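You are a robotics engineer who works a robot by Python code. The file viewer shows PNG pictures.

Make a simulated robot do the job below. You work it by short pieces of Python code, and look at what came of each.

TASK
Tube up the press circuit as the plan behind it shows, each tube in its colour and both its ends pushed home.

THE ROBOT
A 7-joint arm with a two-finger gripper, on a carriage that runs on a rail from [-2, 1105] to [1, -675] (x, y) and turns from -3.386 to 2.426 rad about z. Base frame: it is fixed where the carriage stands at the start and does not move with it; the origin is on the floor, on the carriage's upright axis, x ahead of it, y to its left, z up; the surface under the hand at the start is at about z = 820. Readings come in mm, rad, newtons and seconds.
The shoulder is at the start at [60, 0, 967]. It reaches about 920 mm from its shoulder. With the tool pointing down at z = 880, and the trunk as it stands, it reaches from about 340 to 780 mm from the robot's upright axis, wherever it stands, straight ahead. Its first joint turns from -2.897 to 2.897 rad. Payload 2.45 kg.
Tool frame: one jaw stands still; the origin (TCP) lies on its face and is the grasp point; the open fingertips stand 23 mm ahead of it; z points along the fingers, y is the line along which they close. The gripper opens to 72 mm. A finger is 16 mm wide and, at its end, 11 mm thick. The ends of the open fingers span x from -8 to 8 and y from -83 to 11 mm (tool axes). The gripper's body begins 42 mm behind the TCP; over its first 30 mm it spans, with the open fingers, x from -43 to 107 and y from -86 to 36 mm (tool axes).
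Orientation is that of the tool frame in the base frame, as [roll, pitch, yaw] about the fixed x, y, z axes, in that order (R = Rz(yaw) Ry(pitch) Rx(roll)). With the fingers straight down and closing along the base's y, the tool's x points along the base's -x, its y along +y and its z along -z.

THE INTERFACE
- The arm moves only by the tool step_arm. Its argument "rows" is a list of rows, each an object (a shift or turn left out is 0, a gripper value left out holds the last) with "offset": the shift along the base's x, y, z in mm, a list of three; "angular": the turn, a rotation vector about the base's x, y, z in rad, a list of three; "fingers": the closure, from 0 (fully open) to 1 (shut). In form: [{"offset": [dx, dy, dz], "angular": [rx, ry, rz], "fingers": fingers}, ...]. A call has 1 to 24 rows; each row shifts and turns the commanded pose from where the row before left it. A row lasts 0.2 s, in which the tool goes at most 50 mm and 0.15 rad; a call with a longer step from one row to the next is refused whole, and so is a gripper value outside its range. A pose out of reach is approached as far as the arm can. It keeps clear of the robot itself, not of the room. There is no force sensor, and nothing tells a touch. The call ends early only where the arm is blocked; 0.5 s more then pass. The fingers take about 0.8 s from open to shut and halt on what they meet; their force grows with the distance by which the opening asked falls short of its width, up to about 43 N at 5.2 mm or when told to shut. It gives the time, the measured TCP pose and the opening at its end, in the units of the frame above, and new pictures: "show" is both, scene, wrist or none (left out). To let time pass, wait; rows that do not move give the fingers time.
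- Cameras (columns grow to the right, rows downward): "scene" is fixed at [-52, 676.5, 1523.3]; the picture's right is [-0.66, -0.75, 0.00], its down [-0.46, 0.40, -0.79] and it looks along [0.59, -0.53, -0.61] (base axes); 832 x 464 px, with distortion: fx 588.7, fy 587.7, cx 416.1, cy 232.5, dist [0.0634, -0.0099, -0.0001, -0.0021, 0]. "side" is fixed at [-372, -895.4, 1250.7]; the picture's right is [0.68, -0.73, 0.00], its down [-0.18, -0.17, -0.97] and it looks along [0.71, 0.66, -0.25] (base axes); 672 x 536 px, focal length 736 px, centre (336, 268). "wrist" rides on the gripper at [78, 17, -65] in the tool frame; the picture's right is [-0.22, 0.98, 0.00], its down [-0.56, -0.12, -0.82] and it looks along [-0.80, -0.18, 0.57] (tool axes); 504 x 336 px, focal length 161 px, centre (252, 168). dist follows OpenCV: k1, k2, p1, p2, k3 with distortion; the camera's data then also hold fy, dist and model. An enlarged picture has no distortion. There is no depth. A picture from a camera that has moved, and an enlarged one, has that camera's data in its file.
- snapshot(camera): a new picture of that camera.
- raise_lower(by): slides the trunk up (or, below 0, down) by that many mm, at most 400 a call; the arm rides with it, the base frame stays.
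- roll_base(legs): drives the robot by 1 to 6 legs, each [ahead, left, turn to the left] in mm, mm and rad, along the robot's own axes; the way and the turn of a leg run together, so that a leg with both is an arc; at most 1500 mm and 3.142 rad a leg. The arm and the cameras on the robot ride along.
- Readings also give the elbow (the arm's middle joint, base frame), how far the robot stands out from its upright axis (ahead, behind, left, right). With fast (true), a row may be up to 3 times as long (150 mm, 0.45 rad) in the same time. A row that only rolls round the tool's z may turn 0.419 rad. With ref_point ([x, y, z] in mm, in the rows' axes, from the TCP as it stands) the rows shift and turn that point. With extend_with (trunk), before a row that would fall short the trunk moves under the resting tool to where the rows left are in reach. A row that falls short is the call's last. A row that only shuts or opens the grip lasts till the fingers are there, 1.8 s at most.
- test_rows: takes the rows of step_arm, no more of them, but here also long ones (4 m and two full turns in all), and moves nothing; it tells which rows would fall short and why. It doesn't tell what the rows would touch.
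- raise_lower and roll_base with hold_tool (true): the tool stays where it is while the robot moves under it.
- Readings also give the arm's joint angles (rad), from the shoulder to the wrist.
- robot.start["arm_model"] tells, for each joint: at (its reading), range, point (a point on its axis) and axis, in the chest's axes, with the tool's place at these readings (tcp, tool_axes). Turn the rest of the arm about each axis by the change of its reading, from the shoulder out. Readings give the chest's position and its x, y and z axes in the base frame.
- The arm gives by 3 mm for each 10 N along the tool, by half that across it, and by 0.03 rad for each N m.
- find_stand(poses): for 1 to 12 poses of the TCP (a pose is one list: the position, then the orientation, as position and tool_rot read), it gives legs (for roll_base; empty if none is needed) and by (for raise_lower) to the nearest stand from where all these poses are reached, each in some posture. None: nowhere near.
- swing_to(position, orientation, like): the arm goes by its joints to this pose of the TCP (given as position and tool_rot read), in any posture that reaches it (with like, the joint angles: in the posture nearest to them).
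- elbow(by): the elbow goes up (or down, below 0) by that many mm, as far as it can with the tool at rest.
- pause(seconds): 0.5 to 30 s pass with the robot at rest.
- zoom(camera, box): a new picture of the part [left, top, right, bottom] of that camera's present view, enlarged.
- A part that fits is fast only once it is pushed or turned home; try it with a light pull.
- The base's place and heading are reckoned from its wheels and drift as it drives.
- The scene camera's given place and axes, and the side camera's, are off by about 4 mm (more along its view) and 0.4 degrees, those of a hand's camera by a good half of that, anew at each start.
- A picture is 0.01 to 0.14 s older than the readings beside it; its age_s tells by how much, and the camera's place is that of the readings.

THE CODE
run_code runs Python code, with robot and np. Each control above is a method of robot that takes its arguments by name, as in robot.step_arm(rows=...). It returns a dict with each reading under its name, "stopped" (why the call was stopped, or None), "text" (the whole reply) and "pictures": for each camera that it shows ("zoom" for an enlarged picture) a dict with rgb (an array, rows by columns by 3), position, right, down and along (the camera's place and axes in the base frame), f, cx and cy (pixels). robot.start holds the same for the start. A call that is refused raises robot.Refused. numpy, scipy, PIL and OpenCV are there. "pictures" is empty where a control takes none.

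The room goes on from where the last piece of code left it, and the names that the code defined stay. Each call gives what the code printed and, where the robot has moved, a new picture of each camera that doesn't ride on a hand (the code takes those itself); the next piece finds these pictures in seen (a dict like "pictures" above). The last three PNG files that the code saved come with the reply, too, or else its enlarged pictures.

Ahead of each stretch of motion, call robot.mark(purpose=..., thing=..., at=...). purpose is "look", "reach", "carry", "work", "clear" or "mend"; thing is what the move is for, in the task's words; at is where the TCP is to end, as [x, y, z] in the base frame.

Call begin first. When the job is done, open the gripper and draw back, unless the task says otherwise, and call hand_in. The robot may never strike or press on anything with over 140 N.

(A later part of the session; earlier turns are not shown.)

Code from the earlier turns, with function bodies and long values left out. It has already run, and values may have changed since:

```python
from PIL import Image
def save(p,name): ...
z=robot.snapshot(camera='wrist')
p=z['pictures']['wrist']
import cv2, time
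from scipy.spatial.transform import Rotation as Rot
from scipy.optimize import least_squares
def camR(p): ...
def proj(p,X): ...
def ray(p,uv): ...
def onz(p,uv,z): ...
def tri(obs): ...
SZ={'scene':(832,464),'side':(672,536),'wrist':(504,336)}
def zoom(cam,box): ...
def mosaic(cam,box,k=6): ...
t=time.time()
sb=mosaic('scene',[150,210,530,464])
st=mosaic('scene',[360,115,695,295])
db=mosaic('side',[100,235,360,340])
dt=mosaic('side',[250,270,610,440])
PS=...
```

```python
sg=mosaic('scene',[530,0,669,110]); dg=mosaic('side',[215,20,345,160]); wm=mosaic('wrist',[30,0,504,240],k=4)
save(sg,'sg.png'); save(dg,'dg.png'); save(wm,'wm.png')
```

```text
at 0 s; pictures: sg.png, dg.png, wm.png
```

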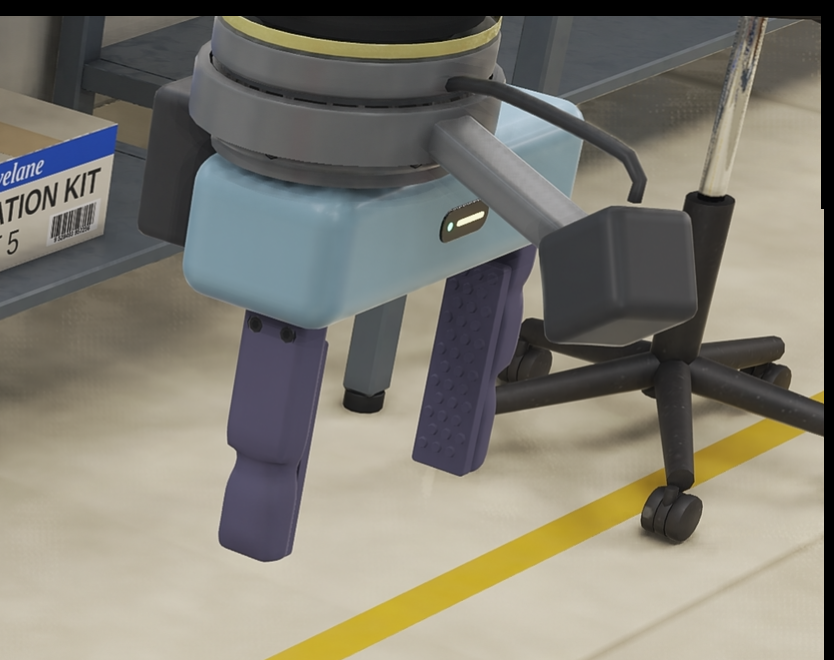

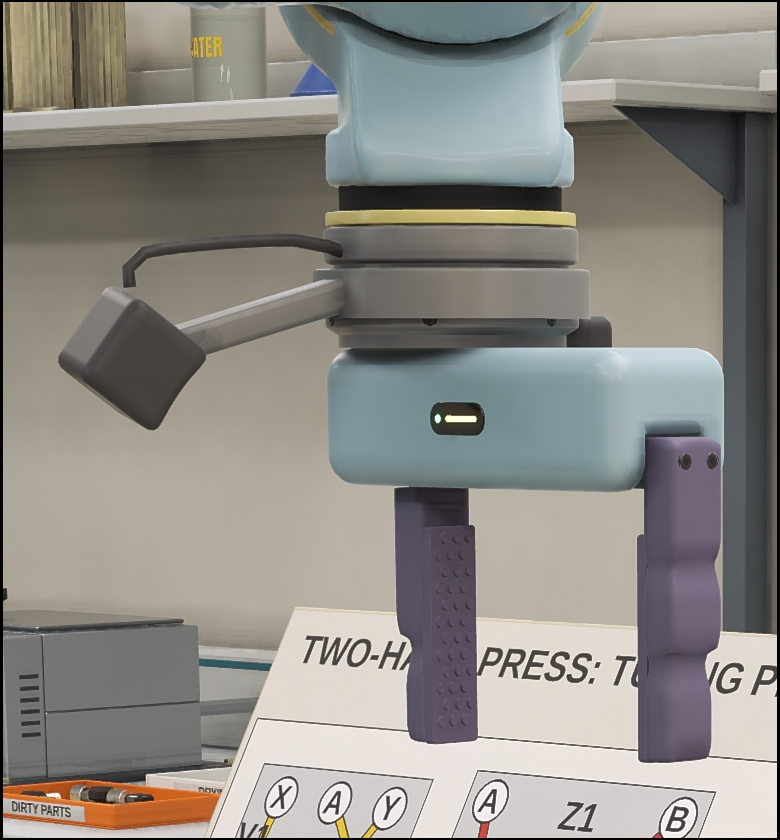

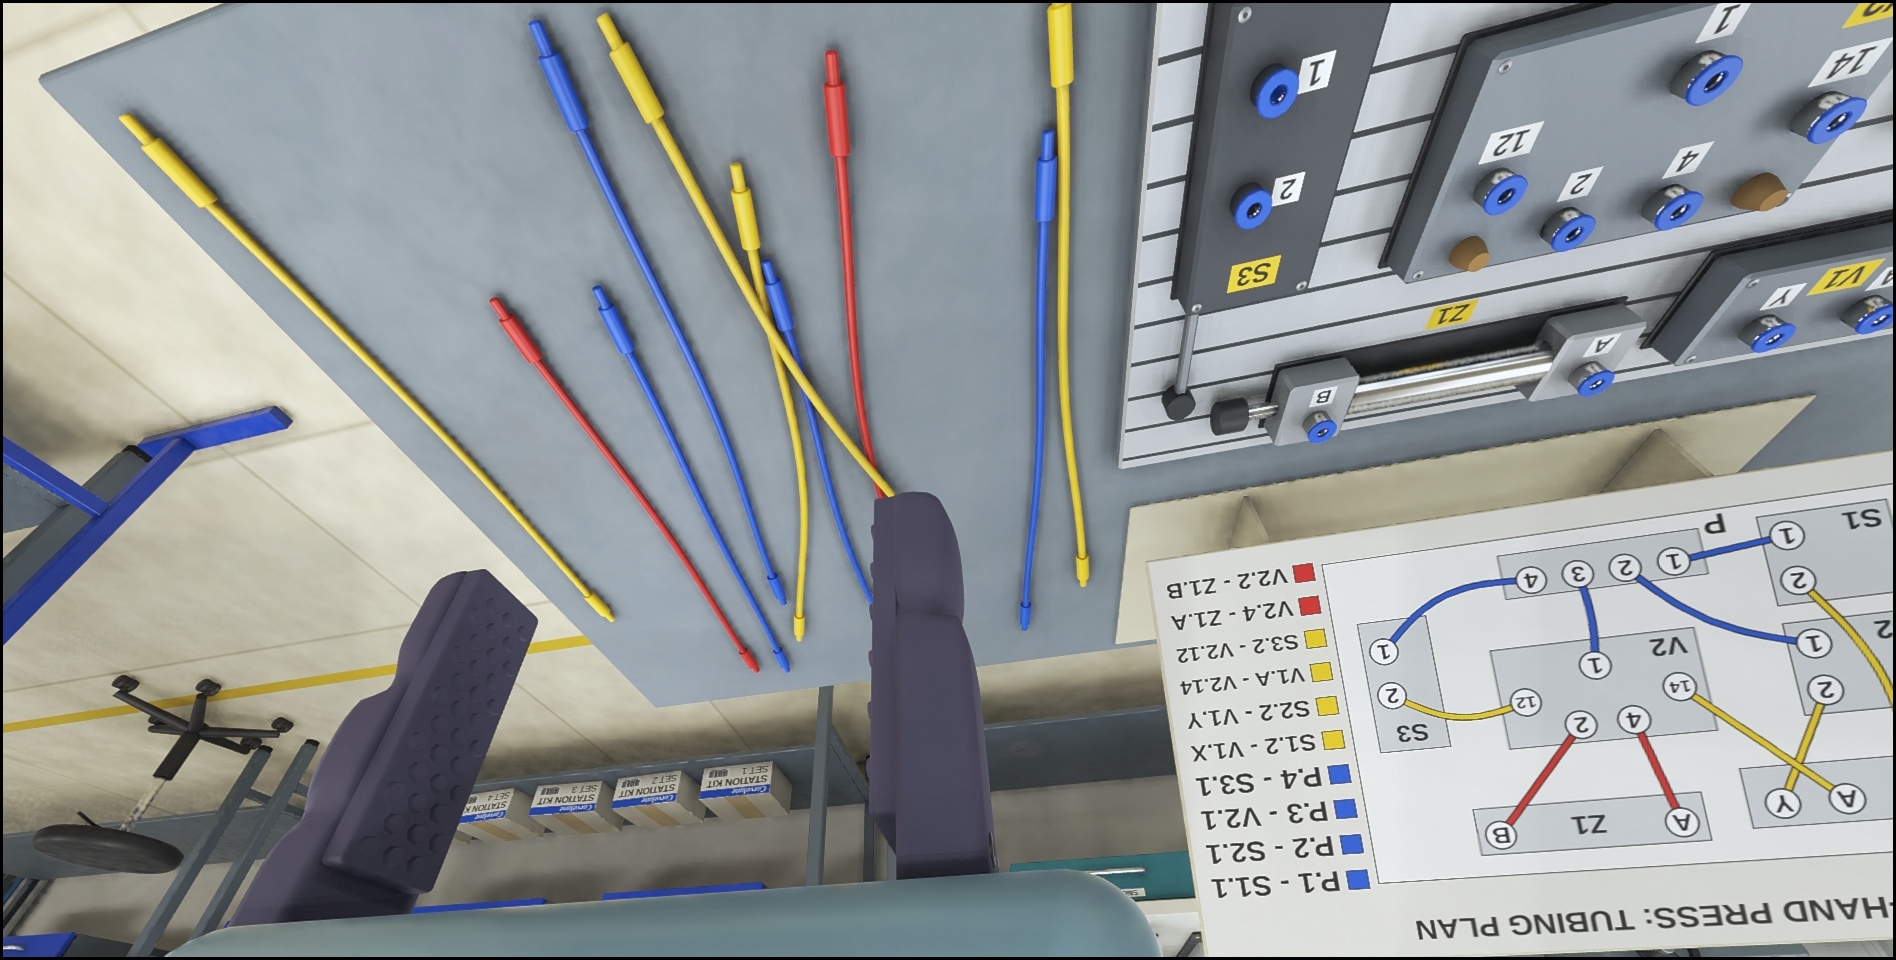

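View /workdir/runs/start0/wm.png

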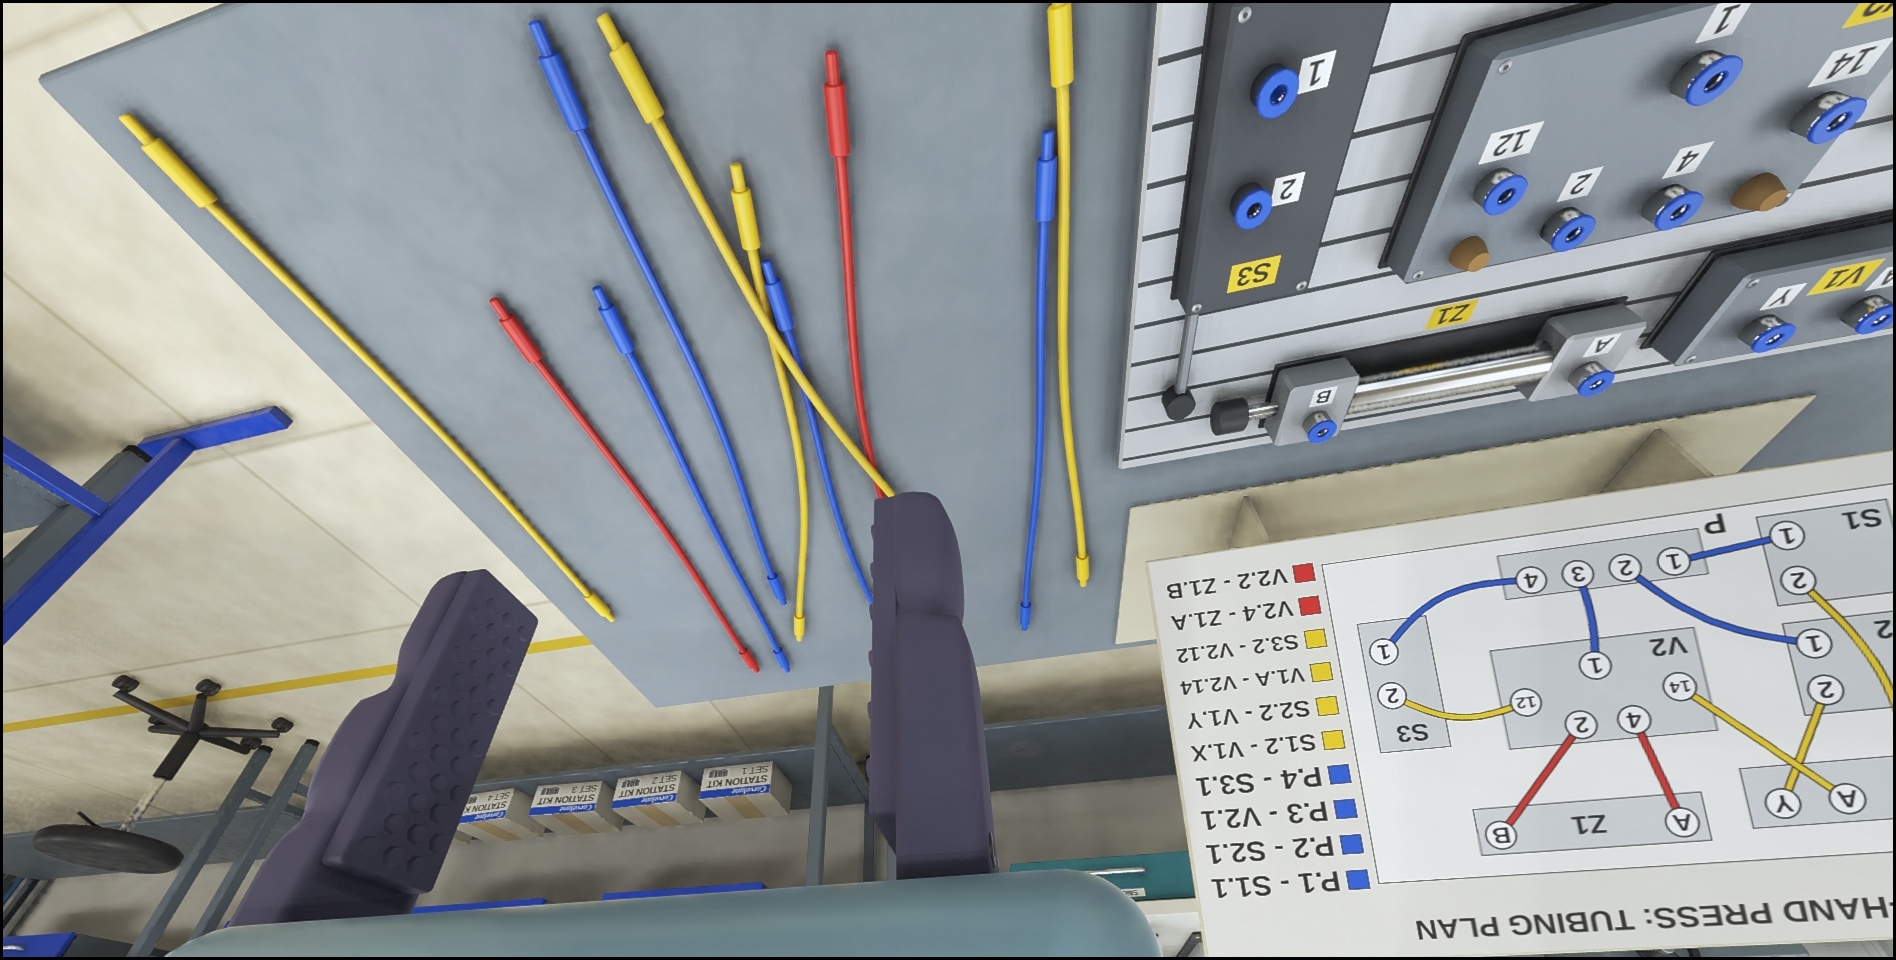

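```python
def rpy2R(r): return Rot.from_euler('xyz',r).as_matrix()
def R2rpy(R): return Rot.from_matrix(R).as_euler('xyz')
s0=robot.start; T0=(np.array(s0['position']),rpy2R(s0['tool_rot'])); print(s0['position'],s0['tool_rot'])
WF={'S3.1':(1278,95),'S3.2':(1254,210),'V2.12':(1506,194),'V2.2':(1573,233),'V2.4':(1680,210),'V2.1':(1715,79),'V2.14':(1836,120),'Z1.B':(1323,431),'Z1.A':(1596,383),'V1.Y':(1774,336)}
# tube tips: scene mosaic, side mosaic, wrist mosaic
TT={'Y1n':((958,980),(63,377),None),'B1n':((828,879),(219,335),(1048,132)),'R1n':((1168,825),(325,461),(831,53)),'B2n':((1099,634),(686,440),(768,263)),
'Y2n':((1211,702),(567,487),(736,165)),'Y3n':((1443,749),(498,592),(603,16)),'B3n':((1514,715),(576,629),(535,22)),'B4n':((1309,529),(969,549),(597,288)),
'R2n':((1437,469),(1159,625),(494,300)),'Y4n':((1908,484),(1296,928),(124,118)),
'Y1f':(None,(891,85),(1084,584)),'B1f':((85,328),(1113,85),(1025,628)),'R1f':((378,293),(1266,173),None),'B2f':((319,182),(1501,147),None),
'Y2f':((580,165),(1642,241),(799,638)),'Y3f':((379,382),(1077,178),None),'B3f':((675,221),(1539,280),(784,602)),'B4f':((547,98),(1814,226),(787,669)),
'R2f':((616,79),(1902,253),(757,669)),'Y4f':((992,96),(2067,425),(612,618))}
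def corr(p,c):
    q=dict(p); R=Rot.from_rotvec(c[3:6]).as_matrix()@camR(p).T
    q['position']=p['position']+c[:3]; q['right'],q['down'],q['along']=R.T; return q
def corrw(p,c,Rt):
    return corr(p,np.r_[Rt@c[:3],Rt@c[3:6]])
names=list(PS)+list(TT)
obs=[]
for k,(a,b) in PS.items():
    obs+= [(k,'scene',sb,a,1),(k,'side',db,b,1)]
    if k in WF: obs.append((k,'wrist',wm,WF[k],1))
for k,(a,b,c) in TT.items():
    if a: obs.append((k,'scene',st,a,2))
    if b: obs.append((k,'side',dt,b,2))
    if c: obs.append((k,'wrist',wm,c,2))
w0=robot.start['pictures']['wrist']
names.append('led'); obs+=[('led','scene',sg,(450.5,227.5),1),('led','side',dg,(437.5,418.5),1),('led','wrist',w0,(523/3-.33,819/3-.33),.7)]
known=[((8,0,23),'side',dg,(424,743)),((-8,0,23),'side',dg,(478,741)),((-8,-72,23),'scene',sg,(412,459)),((8,-72,23),'scene',sg,(466,476)),((8,-72,23),'wrist',wm,(487,570)),((-8,-72,23),'wrist',wm,(538,620)),((8,0,23),'wrist',wm,(875,499))]
X0=np.array([tri([(o[2],o[3]) for o in obs if o[0]==k])[0] for k in names])
def cc(p,cam,x):
    return corr(p,x[0:6]) if cam=='scene' else corr(p,x[6:12]) if cam=='side' else corrw(p,x[12:18],T0[1])
def res(x,verbose=False):
    X=x[20:].reshape(-1,3); r=[]
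    cache={}
    for k,cam,p,uv,s in obs:
        if id(p) not in cache: cache[id(p)]=cc(p,cam,x)
        e=(proj(cache[id(p)],X[names.index(k)])[0]+0-uv)/s; r+=list(e)
        if verbose and np.abs(e).max()>1.5: print(k,cam,e.round(1))
    for Xt,cam,p,uv in known:
        e=(proj(cc(p,cam,x),T0[0]+T0[1]@np.array(Xt))[0]-uv)/3; r+=list(e)
        if verbose: print(Xt,cam,e.round(1))
    r+=list(x[0:3]/4)+list(x[3:6]/.005)+list(x[6:9]/4)+list(x[9:12]/.005)+list(x[12:15]/2)+list(x[15:18]/.003)
    r+=list((X[:20,2]-x[18])/.1)+list((X[20:40,2]-x[19])/.5)
    return np.array(r)
sol=least_squares(res,np.r_[np.zeros(18),876,826,X0.ravel()],x_scale='jac'); x=sol.x
res(x,True); print(x[:20].round(4), sol.cost)
cov=np.linalg.inv(sol.jac.T@sol.jac); print(np.sqrt(np.diag(cov))[:26].round(4))
XX=dict(zip(names,x[20:].reshape(-1,3)))
for k in names: print(k,XX[k].round(1))
for k in ['Y1','Y2','Y3','Y4','B1','B2','B3','B4','R1','R2']: print(k,np.linalg.norm(XX[k+'n']-XX[k+'f']).round(1))
CAL=x[:18].copy()
```

```text
[418.2, -55.0, 1175.6] [-3.14, 0.0, 3.142]
(8, 0, 23) side [ 2.1 -0.4]
(-8, 0, 23) side [-0.9 -1.1]
(-8, -72, 23) scene [-0.3  0.1]
(8, -72, 23) scene [-1.   0.5]
(8, -72, 23) wrist [-0.2 -1.1]
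(-8, -72, 23) wrist [1.7 0.3]
(8, 0, 23) wrist [-1.5 -0.7]
[ 1.598000e+00  3.280000e-01 -2.861100e+00 -2.600000e-03 -5.700000e-03
  1.900000e-03  1.229800e+00 -2.386400e+00 -6.172000e-01 -1.300000e-03
  1.800000e-03  2.900000e-03 -3.516400e+00  3.509000e-01  6.647000e+00
 -6.000000e-04 -6.800000e-03  9.000000e-04  8.744023e+02  8.241667e+02] 29.917323905554824
[1.9063e+00 2.3102e+00 1.2824e+00 1.0000e-03 8.0000e-04 1.8000e-03
 2.5586e+00 2.6505e+00 7.9670e-01 6.0000e-04 6.0000e-04 1.8000e-03
 4.5060e-01 4.3780e-01 3.9260e-01 1.0000e-03 1.3000e-03 1.8000e-03
 9.2300e-01 1.0475e+00 1.4278e+00 1.6961e+00 9.2980e-01 1.3598e+00
 1.5747e+00 9.2930e-01]
V1.X [638.7 507.2 874.4]
V1.A [638.9 459.2 874.4]
V1.Y [638.6 411.2 874.4]
Z1.A [649.1 331.2 874.4]
Z1.B [649.3 181.4 874.4]
V2.14 [527.1 352.9 874.4]
V2.4 [552.8 311.1 874.4]
V2.2 [553.2 267.  874.4]
V2.12 [527.1 225.  874.4]
V2.1 [499.  289.  874.4]
S3.2 [507.4 109.  874.4]
S3.1 [463.6 109.  874.4]
S2.2 [542.8 463.  874.4]
S2.1 [500.8 462.8 874.4]
S1.2 [442.8 462.7 874.4]
S1.1 [400.8 462.4 874.4]
P.1 [411.2 370.4 874.4]
P.2 [411.2 330.7 874.4]
P.3 [411.3 290.7 874.4]
P.4 [411.3 250.8 874.4]
Y1n [414.4  24.  824.2]
B1n [470.7  18.7 824.3]
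R1n [418.4 -80.1 824.3]
B2n [ 496.5 -142.5  824.7]
Y2n [ 449.  -141.5  824.2]
Y3n [ 384.2 -177.6  823.8]
B3n [ 379.2 -209.1  824.1]
B4n [ 487.7 -247.4  824.2]
R2n [ 480.2 -312.5  824.2]
Y4n [ 364.4 -429.9  824.1]
Y1f [821.8  45.8 824.1]
B1f [876.1 -11.7 824.2]
R1f [ 822.4 -112.7  824.1]
B2f [ 903.  -153.2  824.1]
Y2f [ 842.2 -241.2  824.2]
Y3f [774.7 -70.3 824. ]
B3f [ 785.2 -237.9  824.1]
B4f [ 894.  -272.9  824. ]
R2f [ 886.8 -306.6  824.1]
Y4f [ 770.8 -413.5  824.3]
led [ 396.5  -74.6 1233.6]
Y1 408.0
Y2 405.6
Y3 404.9
Y4 406.8
B1 406.5
B2 406.7
B3 407.0
B4 407.1
R1 405.3
R2 406.7
at 0 s; pictures: none, as the robot has not moved
```

```python
def C(p,cam,Rt=None):
    return corr(p,CAL[0:6]) if cam=='scene' else corr(p,CAL[6:12]) if cam=='side' else corrw(p,CAL[12:18],T0[1] if Rt is None else Rt)
sbC,stC,sgC=[C(p,'scene') for p in (sb,st,sg)]; dbC,dtC,dgC=[C(p,'side') for p in (db,dt,dg)]; wmC=C(wm,'wrist')
def draw(p,polys,col=(255,0,255),crop=None,k=1,im=None):
    im=p['rgb'].copy() if im is None else im
    if crop is not None: im=im[crop[1]:crop[3],crop[0]:crop[2]]
    im=cv2.resize(im,None,fx=k,fy=k,interpolation=cv2.INTER_CUBIC)
    o=np.array(crop[:2]) if crop is not None else np.zeros(2)
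    for P in polys:
        uv=(proj(p,P)-o+.5)*k-.5
        if len(uv)==1: cv2.circle(im,tuple(np.round(uv[0]).astype(int)),2,col,-1)
        else: cv2.polylines(im,[np.round(uv*16).astype(np.int32)],False,col,1,cv2.LINE_AA,4)
    return im
def unit(v): v=np.array(v,float); return v/np.linalg.norm(v)
def circ(c,a,r,n=25):
    a=unit(a); u=unit(np.cross(a,[.3,.2,.9] if abs(a[2])<.8 else [1,0,0])); v=np.cross(a,u); t=np.linspace(0,2*np.pi,n)
    return np.array(c)+r*(np.outer(np.cos(t),u)+np.outer(np.sin(t),v))
def plug(tip,d,L1=14,L2=44,r1=3,r2=5.5):
    d=unit(d); return [circ(tip,d,r1),circ(tip-d*L1,d,r1),circ(tip-d*L1,d,r2),circ(tip-d*L2,d,r2)]
# Y4 near end
b=onz(stC,(1808,441),824.2); b2=onz(dtC,(1392,866),824.2); print(b,b2,XX['Y4n'],np.linalg.norm(b-XX['Y4n']))
d=unit(XX['Y4n']-(b+b2)/2)
i1=draw(stC,plug(XX['Y4n'],d),crop=(1780,400,1940,520),k=4); i2=draw(dtC,plug(XX['Y4n'],d),crop=(1265,835,1425,955),k=4)
F=XX['P.1']; up=np.array([0,0,1.])
fit=[circ(F,up,8),circ(F,up,3.3),circ(F-up*3,up,8),circ(F-up*16,up,7.5)]
i3=draw(sbC,fit,crop=(1200,870,1360,990),k=4); i4=draw(dbC,fit,crop=(195,170,355,290),k=4)
save(np.vstack([np.hstack([i1,i2]),np.hstack([i3,i4])]),'a.png')
def box(lo,hi,T):
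    P=np.array([[x,y,z] for x in (lo[0],hi[0]) for y in (lo[1],hi[1]) for z in (lo[2],hi[2])],float)@T[1].T+T[0]
    return [P[[i,j]] for i in range(8) for j in range(i) if bin(i^j).count('1')==1]
G=box((-21,-86,-82),(21,36,-42),T0)+box((-43,-18,-92),(-21,18,-48),T0)+box((-8,0,-42),(8,11,23),T0)+[circ(T0[0]+T0[1]@[0,0,z],up,r) for z,r in((-92,41),(-106,41),(-135,37))]+[[T0[0]+T0[1]@[79,17,-66.6]]]
save(draw(sgC,G),'b.png'); save(draw(dgC,G),'c.png')
```

```text
[ 402.45824613 -428.16301743  824.2       ] [ 403.63893345 -428.49440746  824.2       ] [ 364.35510173 -429.90090867  824.1342691 ] 38.14281321332886
at 0 s; pictures: a.png, b.png, c.png
```

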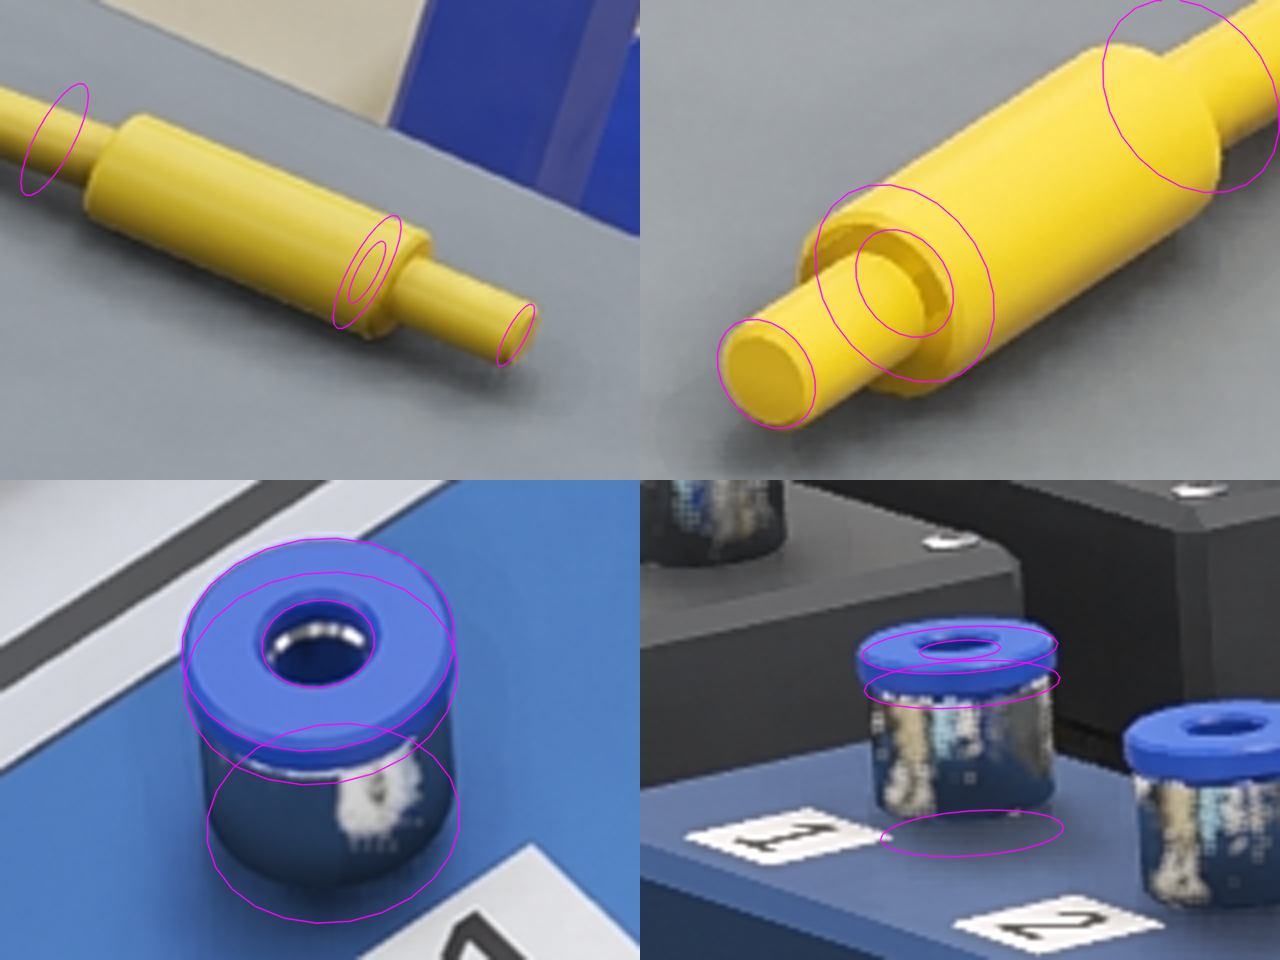

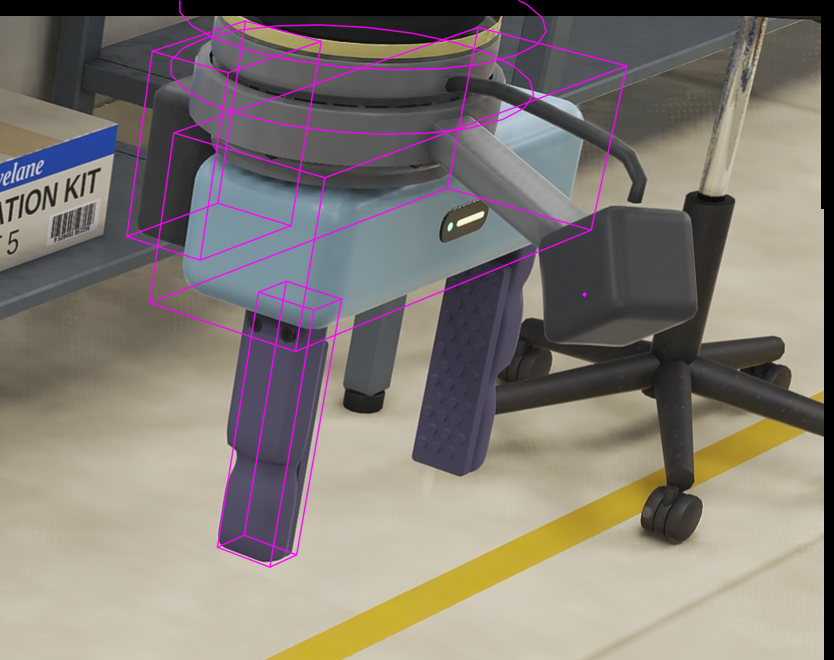

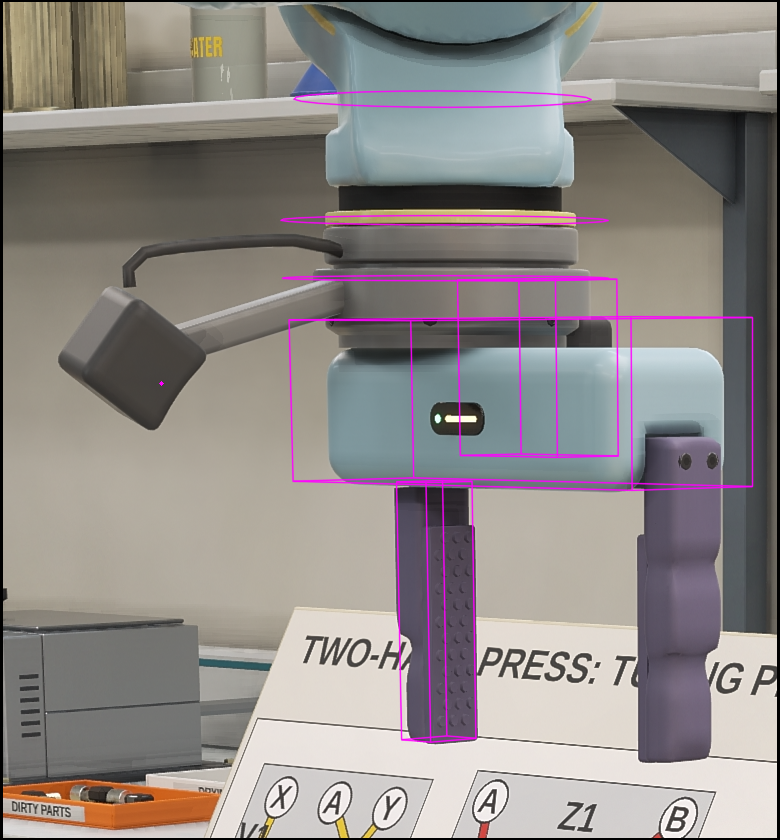

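```python
S0=C(robot.start['pictures']['scene'],'scene'); D0=C(robot.start['pictures']['side'],'side')
for n,a,b in [('plan TR',(323,36),(408,129)),('plan BR',(379,187),(357,262)),('plan BL',(147,294),(221,231)),('plan TL',(51,105),(264,121))]:
    print(n,*[np.round(v,0) for v in tri([(S0,a),(D0,b)])])
for uv in [(41,292),(488,106),(696,197)]: print('table',onz(S0,uv,819).round(0))
for uv in [(85,770),(1510,43),(2245,540)]: print('board',onz(sbC,uv,831).round(0))
print('board z',tri([(sbC,(2243,540)),(dbC,(744,566))]),tri([(sbC,(1510,45)),(dbC,(1487,340))]))
print('green',tri([(sbC,(662,1208)),(dbC,(99,130))]),'yellow',tri([(sbC,(446,938)),(dbC,(335,86))]))
print('silencer',tri([(sbC,(1000,545)),(dbC,(659,145))]),tri([(sbC,(1371,340)),(dbC,(885,205))]),'valve',tri([(sbC,(1783,630)),(dbC,(540,328))]))
print('screw',tri([(sbC,(1871,466)),(dbC,(752,362))]),'roller',tri([(sbC,(1558,105)),(dbC,(1302,294))]))
print('stand base',onz(sbC,(68,664),821).round(0),onz(sbC,(1378,18),821).round(0))
AM=robot.start['arm_model']; q0=np.array(AM['at']); AX=np.array([unit(a) for a in AM['axis']]); PT=np.array(AM['point']); QR=np.array(AM['range'])
def fk(q,chest=np.array([-0.3,-0.9,966.6])):
    R=np.eye(3); t=np.zeros(3); P=[]; A=[]
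    for i in range(7):
        P.append(R@PT[i]+t); A.append(R@AX[i])
        Ri=Rot.from_rotvec(AX[i]*(q[i]-q0[i])).as_matrix()
        t=R@(PT[i]-Ri@PT[i])+t; R=R@Ri
    return R@np.array(AM['tcp'])+t+chest, R@np.array(AM['tool_axes']).T, np.array(P)+chest, np.array(A)
print(fk(robot.start['joint angles'])[:2])
print([m for m in dir(robot) if not m.startswith('_')])
```

```text
plan TR [ 886.   81. 1145.] [1. 1.]
plan BR [733.  84. 885.] [3. 3.]
plan BL [736. 541. 883.] [0. 0.]
plan TL [ 886.  541. 1146.] [1. 1.]
table [939. 655. 819.]
table [ 939. -457.  819.]
table [ 343. -455.  819.]
board [686. 555. 831.]
board [687.  67. 831.]
board [369.  67. 831.]
board z (array([369.20181875,  67.24946497, 831.57946692]), [0.22464656729362342, 0.22464656729361582]) (array([685.42546964,  67.85755876, 831.77924073]), [0.13200072139000835, 0.13200072139008664])
green (array([433.81559383, 520.36258585, 874.17612738]), [0.21565473998384535, 0.21565473998376283]) yellow (array([533.56035529, 520.55631581, 873.74993749]), [0.16856050680862705, 0.16856050680843793])
silencer (array([556.89183381, 350.96185304, 875.02377685]), [0.09969741119979818, 0.09969741120002225]) (array([557.22953639, 226.71311862, 874.8755465 ]), [0.019005602035865387, 0.019005602035613935]) valve (array([405.04454048, 212.51037502, 866.23687134]), [0.2224737721687697, 0.2224737721687315])
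screw (array([437.37982389, 147.78796989, 861.52404939]), [0.02886753255118994, 0.02886753255137527]) roller (array([626.77158402,  97.28839626, 854.22023424]), [0.11931093654475367, 0.11931093654462112])
stand base [738. 541. 821.] [739.  82. 821.]
(array([ 416.33132166,  -55.26441587, 1176.0355317 ]), array([[-9.99998575e-01, -1.63180740e-03,  4.54257987e-04],
       [-1.63195127e-03,  9.99998635e-01, -2.94464207e-04],
       [-4.53786851e-04, -2.95215107e-04, -9.99999863e-01]]))
['Refused', 'start']
at 0 s; pictures: none, as the robot has not moved
```

```python
from scipy.ndimage import map_coordinates, gaussian_filter
DIM=dict(r1=3.0,r2=5.3,L1=11.5,L2=38.5)
def score(p,col):
    key='_s'+col
    if key not in p:
        I=p['rgb'].astype(np.float32); R,G,B=I[...,0],I[...,1],I[...,2]
        s={'R':R-(G+B)/2,'Y':(R+G)/2-B,'B':B-(R+G)/2}[col]
        if col=='R': s=R-np.maximum(G,B)
        if col=='Y': s=np.minimum(R,G*1.15)-B
        p[key]=gaussian_filter(s,0.7)
    return p[key]
def samp(S,uv): return map_coordinates(S,[uv[...,1],uv[...,0]],order=1,mode='constant',cval=np.nan)
def plug_pts(tip,d,cpos,dim=None):
    """outline points (3D) of a plug and their outward directions"""
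    D=dim or DIM; r1,r2,L1,L2=D['r1'],D['r2'],D['L1'],D['L2']
    v=unit(tip-d*18-cpos); n=unit(np.cross(d,v)); m=np.cross(n,d)   # m: across the axis, away from the camera
    if m@v<0: m=-m
    ca=d@v  # >0: tip points away from the camera
    P=[];N=[]
    for sg_ in (1,-1):
        for t in np.linspace(1.2,L1-1,8): P.append(tip-d*t+sg_*n*r1); N.append(sg_*n)
        for t in np.linspace(L1+1.2,L2-1.2,14): P.append(tip-d*t+sg_*n*r2); N.append(sg_*n)
    sf=-1 if ca<0 else 1
    mm=m*(1 if ca>0 else -1)
    sa=np.sqrt(max(1e-6,1-ca*ca))
    def arc(c,r,dirn,mdir,angs):
        for a in angs:
            P.append(c+r*(np.sin(a)*n+np.cos(a)*mdir)); 
            N.append(unit(np.sin(a)*abs(ca)*n+np.cos(a)*dirn/sa*1.0) )
    dperp=(d-ca*v)
    # the part of each end circle that lies outermost in the picture
    mt=m if (m-(m@v)*v)@dperp>0 else -m
    arc(tip-d*0.15,r1-.25,dperp,mt,np.linspace(-.8,.8,7))
    arc(tip-d*(L1+.2),r2-.3,dperp,mt,[-1.05,-.95,-.85,.85,.95,1.05])
    arc(tip-d*(L2-.2),r2-.3,-dperp,-mt,[-1.05,-.95,-.85,.85,.95,1.05])
    return np.array(P),np.array(N)
def seg_hits_box(o,P,T,lo,hi):
    o_=T[1].T@(o-T[0]); P_=(P-T[0])@T[1]; d=P_-o_
    with np.errstate(divide='ignore',invalid='ignore'):
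        t1=(np.array(lo)-o_)/d; t2=(np.array(hi)-o_)/d
    tn=np.nanmax(np.minimum(t1,t2),1); tf=np.nanmin(np.maximum(t1,t2),1)
    return (tn<tf)&(tn<1.0)&(tf>0)
def grip_boxes(w,m=0.):
    return [((-8-m,0-m*0,-42),(8+m,12+m,23+m)),((-8-m,-w-12-m,-42),(8+m,-w,23+m)),((-21-m,-84-m,-76),(21+m,31+m,-42+m)),((-43-m,-19,-83),(-20,19,-47)),((-35,-35,-190),(35,35,-75))]
def find_edges(p,col,P,N,rng_mm,T=None,w=10.,thr=25):
    uv=proj(p,P); n=proj(p,P+N*.5)-uv; pxmm=np.linalg.norm(n,axis=1)*2; n/=np.linalg.norm(n,axis=1)[:,None]
    pm=p['f']/np.linalg.norm(P.mean(0)-p['position']); Rg=max(3,rng_mm*pm); h=max(2.0,0.45*pm)
    ts=np.arange(-Rg-h,Rg+h+.01,.25); S=samp(score(p,col),uv[:,None]+ts[None,:,None]*n[:,None])
    k=int(h/.25); out=np.full(len(P),np.nan)
    vis=np.ones(len(P),bool)
    if T is not None:
        for lo,hi in grip_boxes(w,.6): vis&=~seg_hits_box(p['position'],P+N*0.0,T,lo,hi)
    for i in np.where(vis)[0]:
        s=S[i]
        if np.isnan(s).any(): continue
        g=s[:-2*k]-s[2*k:]; tt=ts[k:-k]; j=np.argmax(g*(1-.3*(tt/Rg)**2))
        if g[j]<thr or j==0 or j==len(g)-1 or s[j]<35: continue
        seg=s[j:j+2*k+1]; lev=(seg[0]+seg[-1])/2; idx=np.where((seg[:-1]>=lev)&(seg[1:]<lev))[0]
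        if len(idx)==0: continue
        a=idx[np.argmin(abs(idx-k))]; out[i]=ts[j+a]+.25*(seg[a]-lev)/(seg[a]-seg[a+1])
    return uv+out[:,None]*n, n, ~np.isnan(out), pm
def fit_plug(views,col,tip,d,T=None,w=10.,rngs=(2.5,1.5,.8,.6),prior=None,freedim=False,ret=False):
    tip=np.array(tip,float); d=unit(d); dim=dict(DIM)
    for rg in rngs:
        u=unit(np.cross(d,[0,0,1] if abs(d[2])<.9 else [1,0,0])); v=np.cross(d,u)
        E=[find_edges(p,col,*plug_pts(tip,d,p['position'],dim),rg,T,w) for p in views]
        def un(x):
            dm=dict(dim)
            if freedim:
                for i,k in enumerate(dm): dm[k]+=x[5+i]
            dd=unit(d+x[3]*u+x[4]*v)
            return tip-d*20+x[:3]+dd*20,dd,dm
        def r(x):
            t_,d_,dm=un(x); o=[]
            for p,(e,n,ok,pm) in zip(views,E):
                P,_=plug_pts(t_,d_,p['position'],dm); o+=list((((proj(p,P)-e)*n).sum(1))[ok]/max(.5,pm*.08))
            o+=list(x[:3]/5)+list(x[3:5]/.3)
            if prior is not None: o+=list(prior(t_,d_))
            return np.array(o)
        s=least_squares(r,np.zeros(9 if freedim else 5),loss='soft_l1' if rg>1 else 'cauchy',f_scale=1.); tip,d,dim=un(s.x)
    info=dict(n=[int(e[2].sum()) for e in E],rms=round(float(np.sqrt(np.median(s.fun**2))),2),sd=np.sqrt(np.diag(np.linalg.inv(s.jac.T@s.jac+1e-9*np.eye(len(s.x)))))[:5].round(2).tolist())
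    if freedim: info['dim']={k:round(v,2) for k,v in dim.items()}
    if ret: info['E']=E
    return tip,d,info
def tile(p,c,polys,mm=35,size=400,pts=None):
    uv=proj(p,c)[0]; h=mm*p['f']/((np.array(c)-p['position'])@p['along']); k=size/(2*h)
    M=np.array([[k,0,size/2-k*uv[0]],[0,k,size/2-k*uv[1]]]); im=cv2.warpAffine(p['rgb'],M,(size,size),flags=cv2.INTER_CUBIC)
    for P in polys:
        q=proj(p,P)*k+M[:,2]
        if len(q)==1: cv2.circle(im,tuple(np.round(q[0]).astype(int)),2,(255,0,255),-1)
        else: cv2.polylines(im,[np.round(q*16).astype(np.int32)],False,(255,0,255),1,cv2.LINE_AA,4)
    if pts is not None:
        for q in pts*k+M[:,2]:
            if np.isfinite(q).all(): cv2.circle(im,tuple(np.round(q).astype(int)),1,(0,255,0),-1)
    return im
def plugp(tip,d): return plug(tip,d,**DIM)
BK={'Y1n':(856,917),'B1n':(741,817),'R1n':(1084,760),'B2n':(1012,584),'Y2n':(1129,642),'Y3n':(1336,697),'B3n':(1419,660),'B4n':(1224,480),'R2n':(1346,427),'Y4n':(1808,441),
'Y1f':(126,484),'B1f':(142,370),'R1f':(446,331),'B2f':(383,217),'Y2f':(623,209),'Y3f':(469,403),'B3f':(740,259),'B4f':(607,132),'R2f':(682,110),'Y4f':(1064,126)}
ENDS={}; ims=[]
for k,uv in BK.items():
    d=unit(XX[k]-onz(stC,uv,824.2)); t,d,info=fit_plug([stC,dtC],k[0],XX[k],d,freedim=k in('Y4n','R2n','B3n','R1n','Y3n','B4n'),ret=True); E=info.pop('E')
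    ENDS[k]=(t,d); print(k,t.round(1),d.round(3),info)
    if k in('R2n','B3n','Y3n'): ims.append(np.vstack([tile(p,t-d*20,plugp(t,d),25,pts=e[0]) for p,e in zip((stC,dtC),E)]))
save(np.hstack(ims),'a.png')
```

```text
Y1n [413.9  23.9 824.3] [-0.999 -0.049 -0.002] {'n': [63, 62], 'rms': 0.94, 'sd': [0.05, 0.06, 0.05, 0.0, 0.0]}
B1n [470.1  19.  824.3] [-0.997  0.071 -0.002] {'n': [47, 62], 'rms': 0.63, 'sd': [0.05, 0.04, 0.04, 0.0, 0.0]}
R1n [417.8 -80.  824.3] [-0.986  0.169  0.   ] {'n': [63, 62], 'rms': 0.24, 'sd': [0.06, 0.03, 0.02, 0.0, 0.0], 'dim': {'r1': np.float64(2.86), 'r2': np.float64(5.07), 'L1': np.float64(11.14), 'L2': np.float64(38.99)}}
B2n [ 495.8 -143.2  824.2] [-1.     0.028  0.006] {'n': [63, 28], 'rms': 0.5, 'sd': [0.07, 0.05, 0.03, 0.0, 0.0]}
Y2n [ 448.7 -141.4  824.4] [-0.984  0.179  0.007] {'n': [62, 54], 'rms': 0.89, 'sd': [0.06, 0.07, 0.05, 0.0, 0.0]}
Y3n [ 383.8 -178.3  823.7] [-0.986 -0.155 -0.052] {'n': [63, 63], 'rms': 0.16, 'sd': [0.06, 0.03, 0.02, 0.0, 0.0], 'dim': {'r1': np.float64(2.89), 'r2': np.float64(5.11), 'L1': np.float64(11.09), 'L2': np.float64(39.08)}}
B3n [ 378.7 -209.3  824.3] [-0.998  0.07   0.001] {'n': [63, 62], 'rms': 0.19, 'sd': [0.06, 0.03, 0.02, 0.0, 0.0], 'dim': {'r1': np.float64(2.86), 'r2': np.float64(5.08), 'L1': np.float64(11.04), 'L2': np.float64(39.03)}}
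B4n [ 487.2 -247.7  824.3] [-0.998  0.063  0.001] {'n': [63, 61], 'rms': 0.24, 'sd': [0.08, 0.03, 0.02, 0.0, 0.0], 'dim': {'r1': np.float64(2.86), 'r2': np.float64(5.06), 'L1': np.float64(11.02), 'L2': np.float64(39.1)}}
R2n [ 479.5 -312.9  824.2] [-1.    -0.015 -0.001] {'n': [63, 62], 'rms': 0.26, 'sd': [0.08, 0.03, 0.02, 0.0, 0.0], 'dim': {'r1': np.float64(2.88), 'r2': np.float64(5.08), 'L1': np.float64(11.14), 'L2': np.float64(39.08)}}
Y4n [ 363.7 -430.2  824.2] [-0.999 -0.042  0.   ] {'n': [63, 63], 'rms': 0.23, 'sd': [0.07, 0.02, 0.02, 0.0, 0.0], 'dim': {'r1': np.float64(2.9), 'r2': np.float64(5.12), 'L1': np.float64(11.02), 'L2': np.float64(39.19)}}
Y1f [820.9  45.6 823.9] [ 0.998  0.062 -0.016] {'n': [37, 61], 'rms': 0.7, 'sd': [0.1, 0.05, 0.05, 0.0, 0.0]}
B1f [876.2 -11.4 824.3] [ 0.997 -0.073  0.003] {'n': [59, 62], 'rms': 1.42, 'sd': [0.17, 0.06, 0.05, 0.0, 0.0]}
R1f [ 822.7 -112.3  824.3] [1.    0.003 0.   ] {'n': [62, 62], 'rms': 0.88, 'sd': [0.09, 0.05, 0.04, 0.0, 0.0]}
B2f [ 903.  -152.7  824.3] [ 1.    -0.002  0.002] {'n': [62, 62], 'rms': 0.79, 'sd': [0.1, 0.05, 0.04, 0.0, 0.0]}
Y2f [ 842.  -241.1  824.1] [ 0.947 -0.322 -0.   ] {'n': [61, 62], 'rms': 1.11, 'sd': [0.14, 0.06, 0.04, 0.0, 0.0]}
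Y3f [775.  -69.5 823.9] [ 0.933  0.358 -0.043] {'n': [62, 58], 'rms': 1.08, 'sd': [0.08, 0.05, 0.05, 0.0, 0.0]}
B3f [ 785.4 -237.3  824.2] [ 0.998 -0.068  0.002] {'n': [62, 61], 'rms': 0.68, 'sd': [0.08, 0.05, 0.04, 0.0, 0.0]}
B4f [ 894.1 -272.3  824.2] [ 0.998 -0.061  0.001] {'n': [62, 61], 'rms': 0.74, 'sd': [0.1, 0.05, 0.04, 0.0, 0.0]}
R2f [ 887.2 -305.7  824.3] [1.    0.015 0.001] {'n': [62, 60], 'rms': 1.13, 'sd': [0.09, 0.05, 0.04, 0.0, 0.0]}
Y4f [ 771.  -412.8  824.2] [0.999 0.043 0.   ] {'n': [62, 59], 'rms': 1.18, 'sd': [0.09, 0.05, 0.04, 0.0, 0.0]}
at 0 s; pictures: a.png
```

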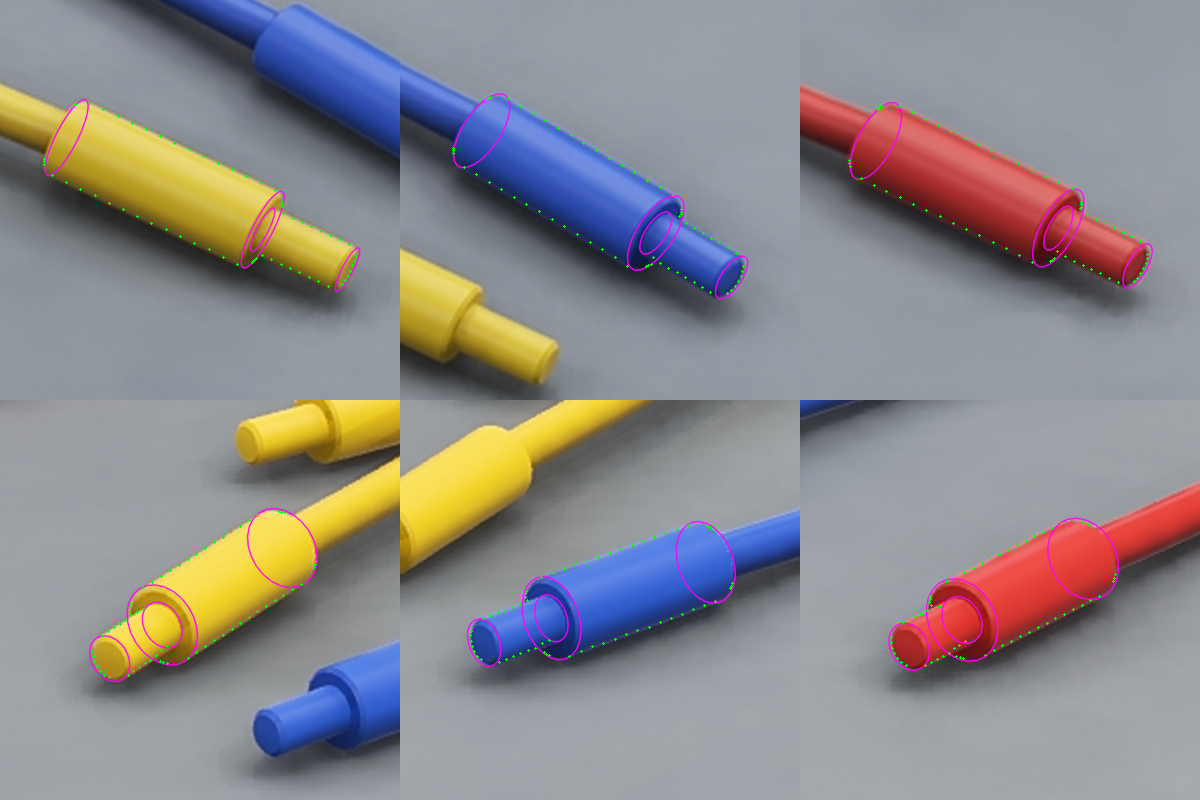

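```python
DIM=dict(r1=2.9,r2=5.1,L1=11.05,L2=39.05)
CD=dict(rc=7.8,hc=2.6)
def collet_pts(F,cpos,cd=None):
    cd=cd or CD; v=np.array(F)-cpos; a=unit([v[0],v[1],0]); n=np.cross(up,a); se=abs(unit(v)[2]); P=[];N=[]
    for t in np.linspace(-1.5,1.5,21):
        e=np.cos(t)*a+np.sin(t)*n
        P.append(F+e*(cd['rc']-.2)-up*.15); 
        P.append(F-e*(cd['rc']-.1)-up*cd['hc'])
        vv=unit(v); iu=unit(up-(up@vv)*vv); nn=unit(np.cos(t)*iu+np.sin(t)*se*n); N+=[nn,-nn]
    return np.array(P),np.array(N)
def fit_collet2d(p,F,rngs=(2,1,.6),T=None,w=10.,free=False):
    """shift of the collar across the view; gives its centre's pixel"""
    F=np.array(F,float); v=unit(F-p['position']); u1=unit(np.cross(v,up)); u2=np.cross(v,u1); cd=dict(CD)
    for rg in rngs:
        e,n,ok,pm=find_edges(p,'B',*collet_pts(F,p['position'],cd),rg,T,w,thr=18)
        def un(x): return F+x[0]*u1+x[1]*u2, (dict(rc=cd['rc']+x[2],hc=cd['hc']+x[3]) if free else cd)
        def r(x):
            F_,c_=un(x); return np.r_[(((proj(p,collet_pts(F_,p['position'],c_)[0])-e)*n).sum(1))[ok]/max(.5,pm*.08),x/5]
        s=least_squares(r,np.zeros(4 if free else 2),loss='soft_l1' if rg>1 else 'cauchy'); F,cd=un(s.x)
    inl=np.abs(s.fun[:ok.sum()])<1.5
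    return proj(p,F)[0],dict(n=int(inl.sum()),rms=round(float(np.sqrt(np.median(s.fun**2))),2),F=F,cd=cd,e=e)
ims=[]
for k in PS:
    o=[]
    for p in (sbC,dbC,wmC):
        if p is wmC and k not in WF: continue
        uv,i=fit_collet2d(p,XX[k],free=True); o.append((np.round(uv-proj(p,XX[k])[0],1).tolist(),i['n'],i['rms'],round(float(i['cd']['rc']),2),round(float(i['cd']['hc']),2)))
        if k in('P.2','V2.1'): ims.append(tile(p,XX[k],[],14,300,i['e']))
    print(k,o)
save(np.hstack(ims),'a.png')
```

```text
V1.X [([-1.1, -2.6], 42, 0.17, 8.04, 2.31), ([-0.6, -2.2], 41, 0.26, 7.52, 3.32)]
V1.A [([-0.7, -2.6], 42, 0.19, 8.05, 2.29), ([-0.7, -2.6], 41, 0.34, 7.18, 3.65)]
V1.Y [([-1.0, -3.3], 42, 0.14, 8.02, 2.35), ([0.0, -2.2], 42, 0.2, 7.54, 3.14), ([0.9, 2.6], 42, 0.22, 7.83, 2.59)]
Z1.A [([-0.3, -2.7], 42, 0.19, 7.97, 2.45), ([-0.5, -2.4], 37, 0.25, 7.33, 3.54), ([0.8, 2.0], 42, 0.14, 7.8, 2.65)]
Z1.B [([0.2, -2.8], 42, 0.14, 7.96, 2.5), ([-0.1, -1.8], 41, 0.13, 7.58, 3.11), ([-0.2, 1.5], 42, 0.14, 7.9, 2.16)]
V2.14 [([-0.2, -2.0], 42, 0.19, 8.07, 2.18), ([-0.7, -2.7], 37, 0.2, 7.7, 3.2), ([1.4, 1.7], 41, 0.24, 8.0, 2.21)]
V2.4 [([-0.1, -2.9], 42, 0.17, 8.02, 2.26), ([0.3, -2.5], 39, 0.15, 7.7, 3.09), ([0.4, 2.1], 42, 0.21, 8.01, 2.27)]
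V2.2 [([0.0, -2.0], 42, 0.21, 8.04, 2.23), ([-0.7, -2.5], 41, 0.21, 7.64, 3.24), ([0.9, 1.3], 42, 0.29, 7.98, 2.31)]
V2.12 [([0.0, -2.4], 42, 0.18, 8.04, 2.25), ([0.2, -2.9], 36, 0.4, 7.4, 3.6), ([0.1, 1.7], 42, 0.19, 8.03, 2.16)]
V2.1 [([0.1, -2.5], 42, 0.26, 8.06, 2.2), ([0.1, -2.5], 42, 0.22, 7.63, 3.07), ([0.4, 1.9], 42, 0.22, 8.06, 2.21)]
S3.2 [([0.2, -2.0], 42, 0.15, 8.06, 2.28), ([-0.2, -2.5], 38, 0.25, 7.62, 3.27), ([0.0, 1.0], 42, 0.1, 8.1, 2.52)]
S3.1 [([0.9, -1.8], 42, 0.14, 8.07, 2.28), ([-0.5, -2.9], 38, 0.35, 7.64, 3.31), ([0.1, 0.6], 42, 0.15, 8.1, 2.48)]
S2.2 [([-0.4, -2.2], 42, 0.15, 8.13, 1.99), ([-0.6, -2.6], 42, 0.2, 7.52, 3.28)]
S2.1 [([-0.8, -2.2], 42, 0.15, 8.13, 2.09), ([-0.5, -2.9], 42, 0.24, 7.62, 3.17)]
S1.2 [([-0.6, -1.8], 42, 0.21, 8.15, 2.03), ([-0.5, -3.0], 42, 0.31, 7.69, 3.17)]
S1.1 [([-1.1, -1.2], 42, 0.23, 8.15, 2.0), ([-0.9, -3.4], 42, 0.31, 7.5, 3.47)]
P.1 [([0.0, -0.4], 38, 0.33, 8.17, 1.86), ([-1.4, -3.0], 40, 0.21, 7.75, 3.23)]
P.2 [([0.7, -1.3], 35, 0.3, 8.17, 1.84), ([-0.7, -3.1], 41, 0.22, 7.66, 3.36)]
P.3 [([0.8, -1.3], 37, 0.39, 8.14, 1.88), ([-0.6, -3.0], 40, 0.23, 7.54, 3.24)]
P.4 [([1.0, -1.7], 35, 0.37, 8.11, 2.01), ([-0.4, -3.1], 36, 0.24, 7.56, 3.32)]
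at 0 s; pictures: a.png
```

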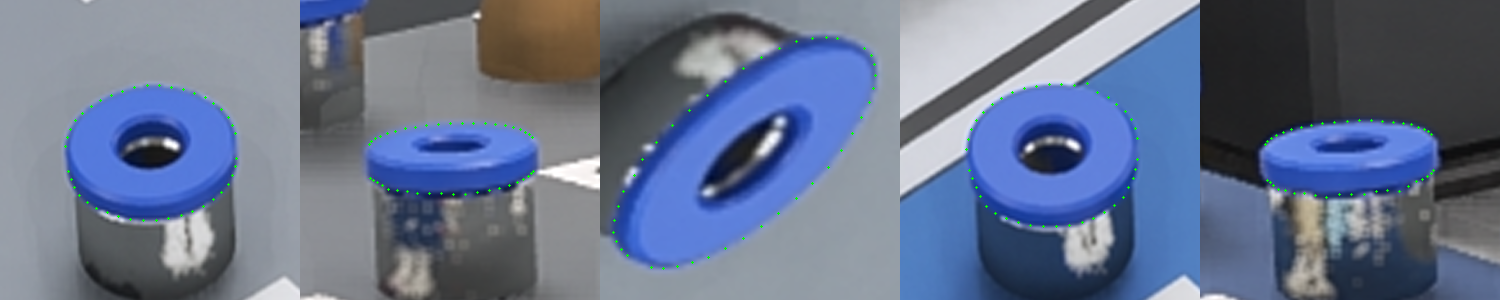

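```python
CD=dict(rc=8.0,hc=3.3,rho=.9)
def collet_pts(F,cpos,cd=None):
    cd=cd or CD; rho=CD['rho']; c=np.array(F)-up*CD['hc']/2; v=c-cpos; vv=unit(v); a=unit([v[0],v[1],0]); n=np.cross(up,a); se=abs(vv[2]); iu=unit(up-(up@vv)*vv); P=[];N=[]
    for t in np.linspace(-1.5,1.5,21):
        e=np.cos(t)*a+np.sin(t)*n; nn=unit(np.cos(t)*iu+np.sin(t)*se*n)
        o=e*(cd['rc']-rho)+up*(cd['hc']/2-rho)+rho*nn
        P+=[c+o,c-o]; N+=[nn,-nn]
    return np.array(P),np.array(N)
for rho in (.6,.9,1.2):
    CD['rho']=rho
    print(rho,[[round(float(np.mean([fit_collet2d(p,XX[k]+[0,0,.7],free=True)[1]['cd'][q] for k in ('V2.1','V2.4','S3.1','V2.12')])),2) for q in('rc','hc')] for p in (sbC,dbC,wmC)])
```

```text
0.6 [[7.96, 2.7], [7.74, 3.27], [7.95, 2.79]]
0.9 [[7.98, 3.0], [7.85, 3.37], [7.97, 3.13]]
1.2 [[8.01, 3.31], [7.93, 3.5], [8.0, 3.48]]
at 0 s; pictures: none, as the robot has not moved
```

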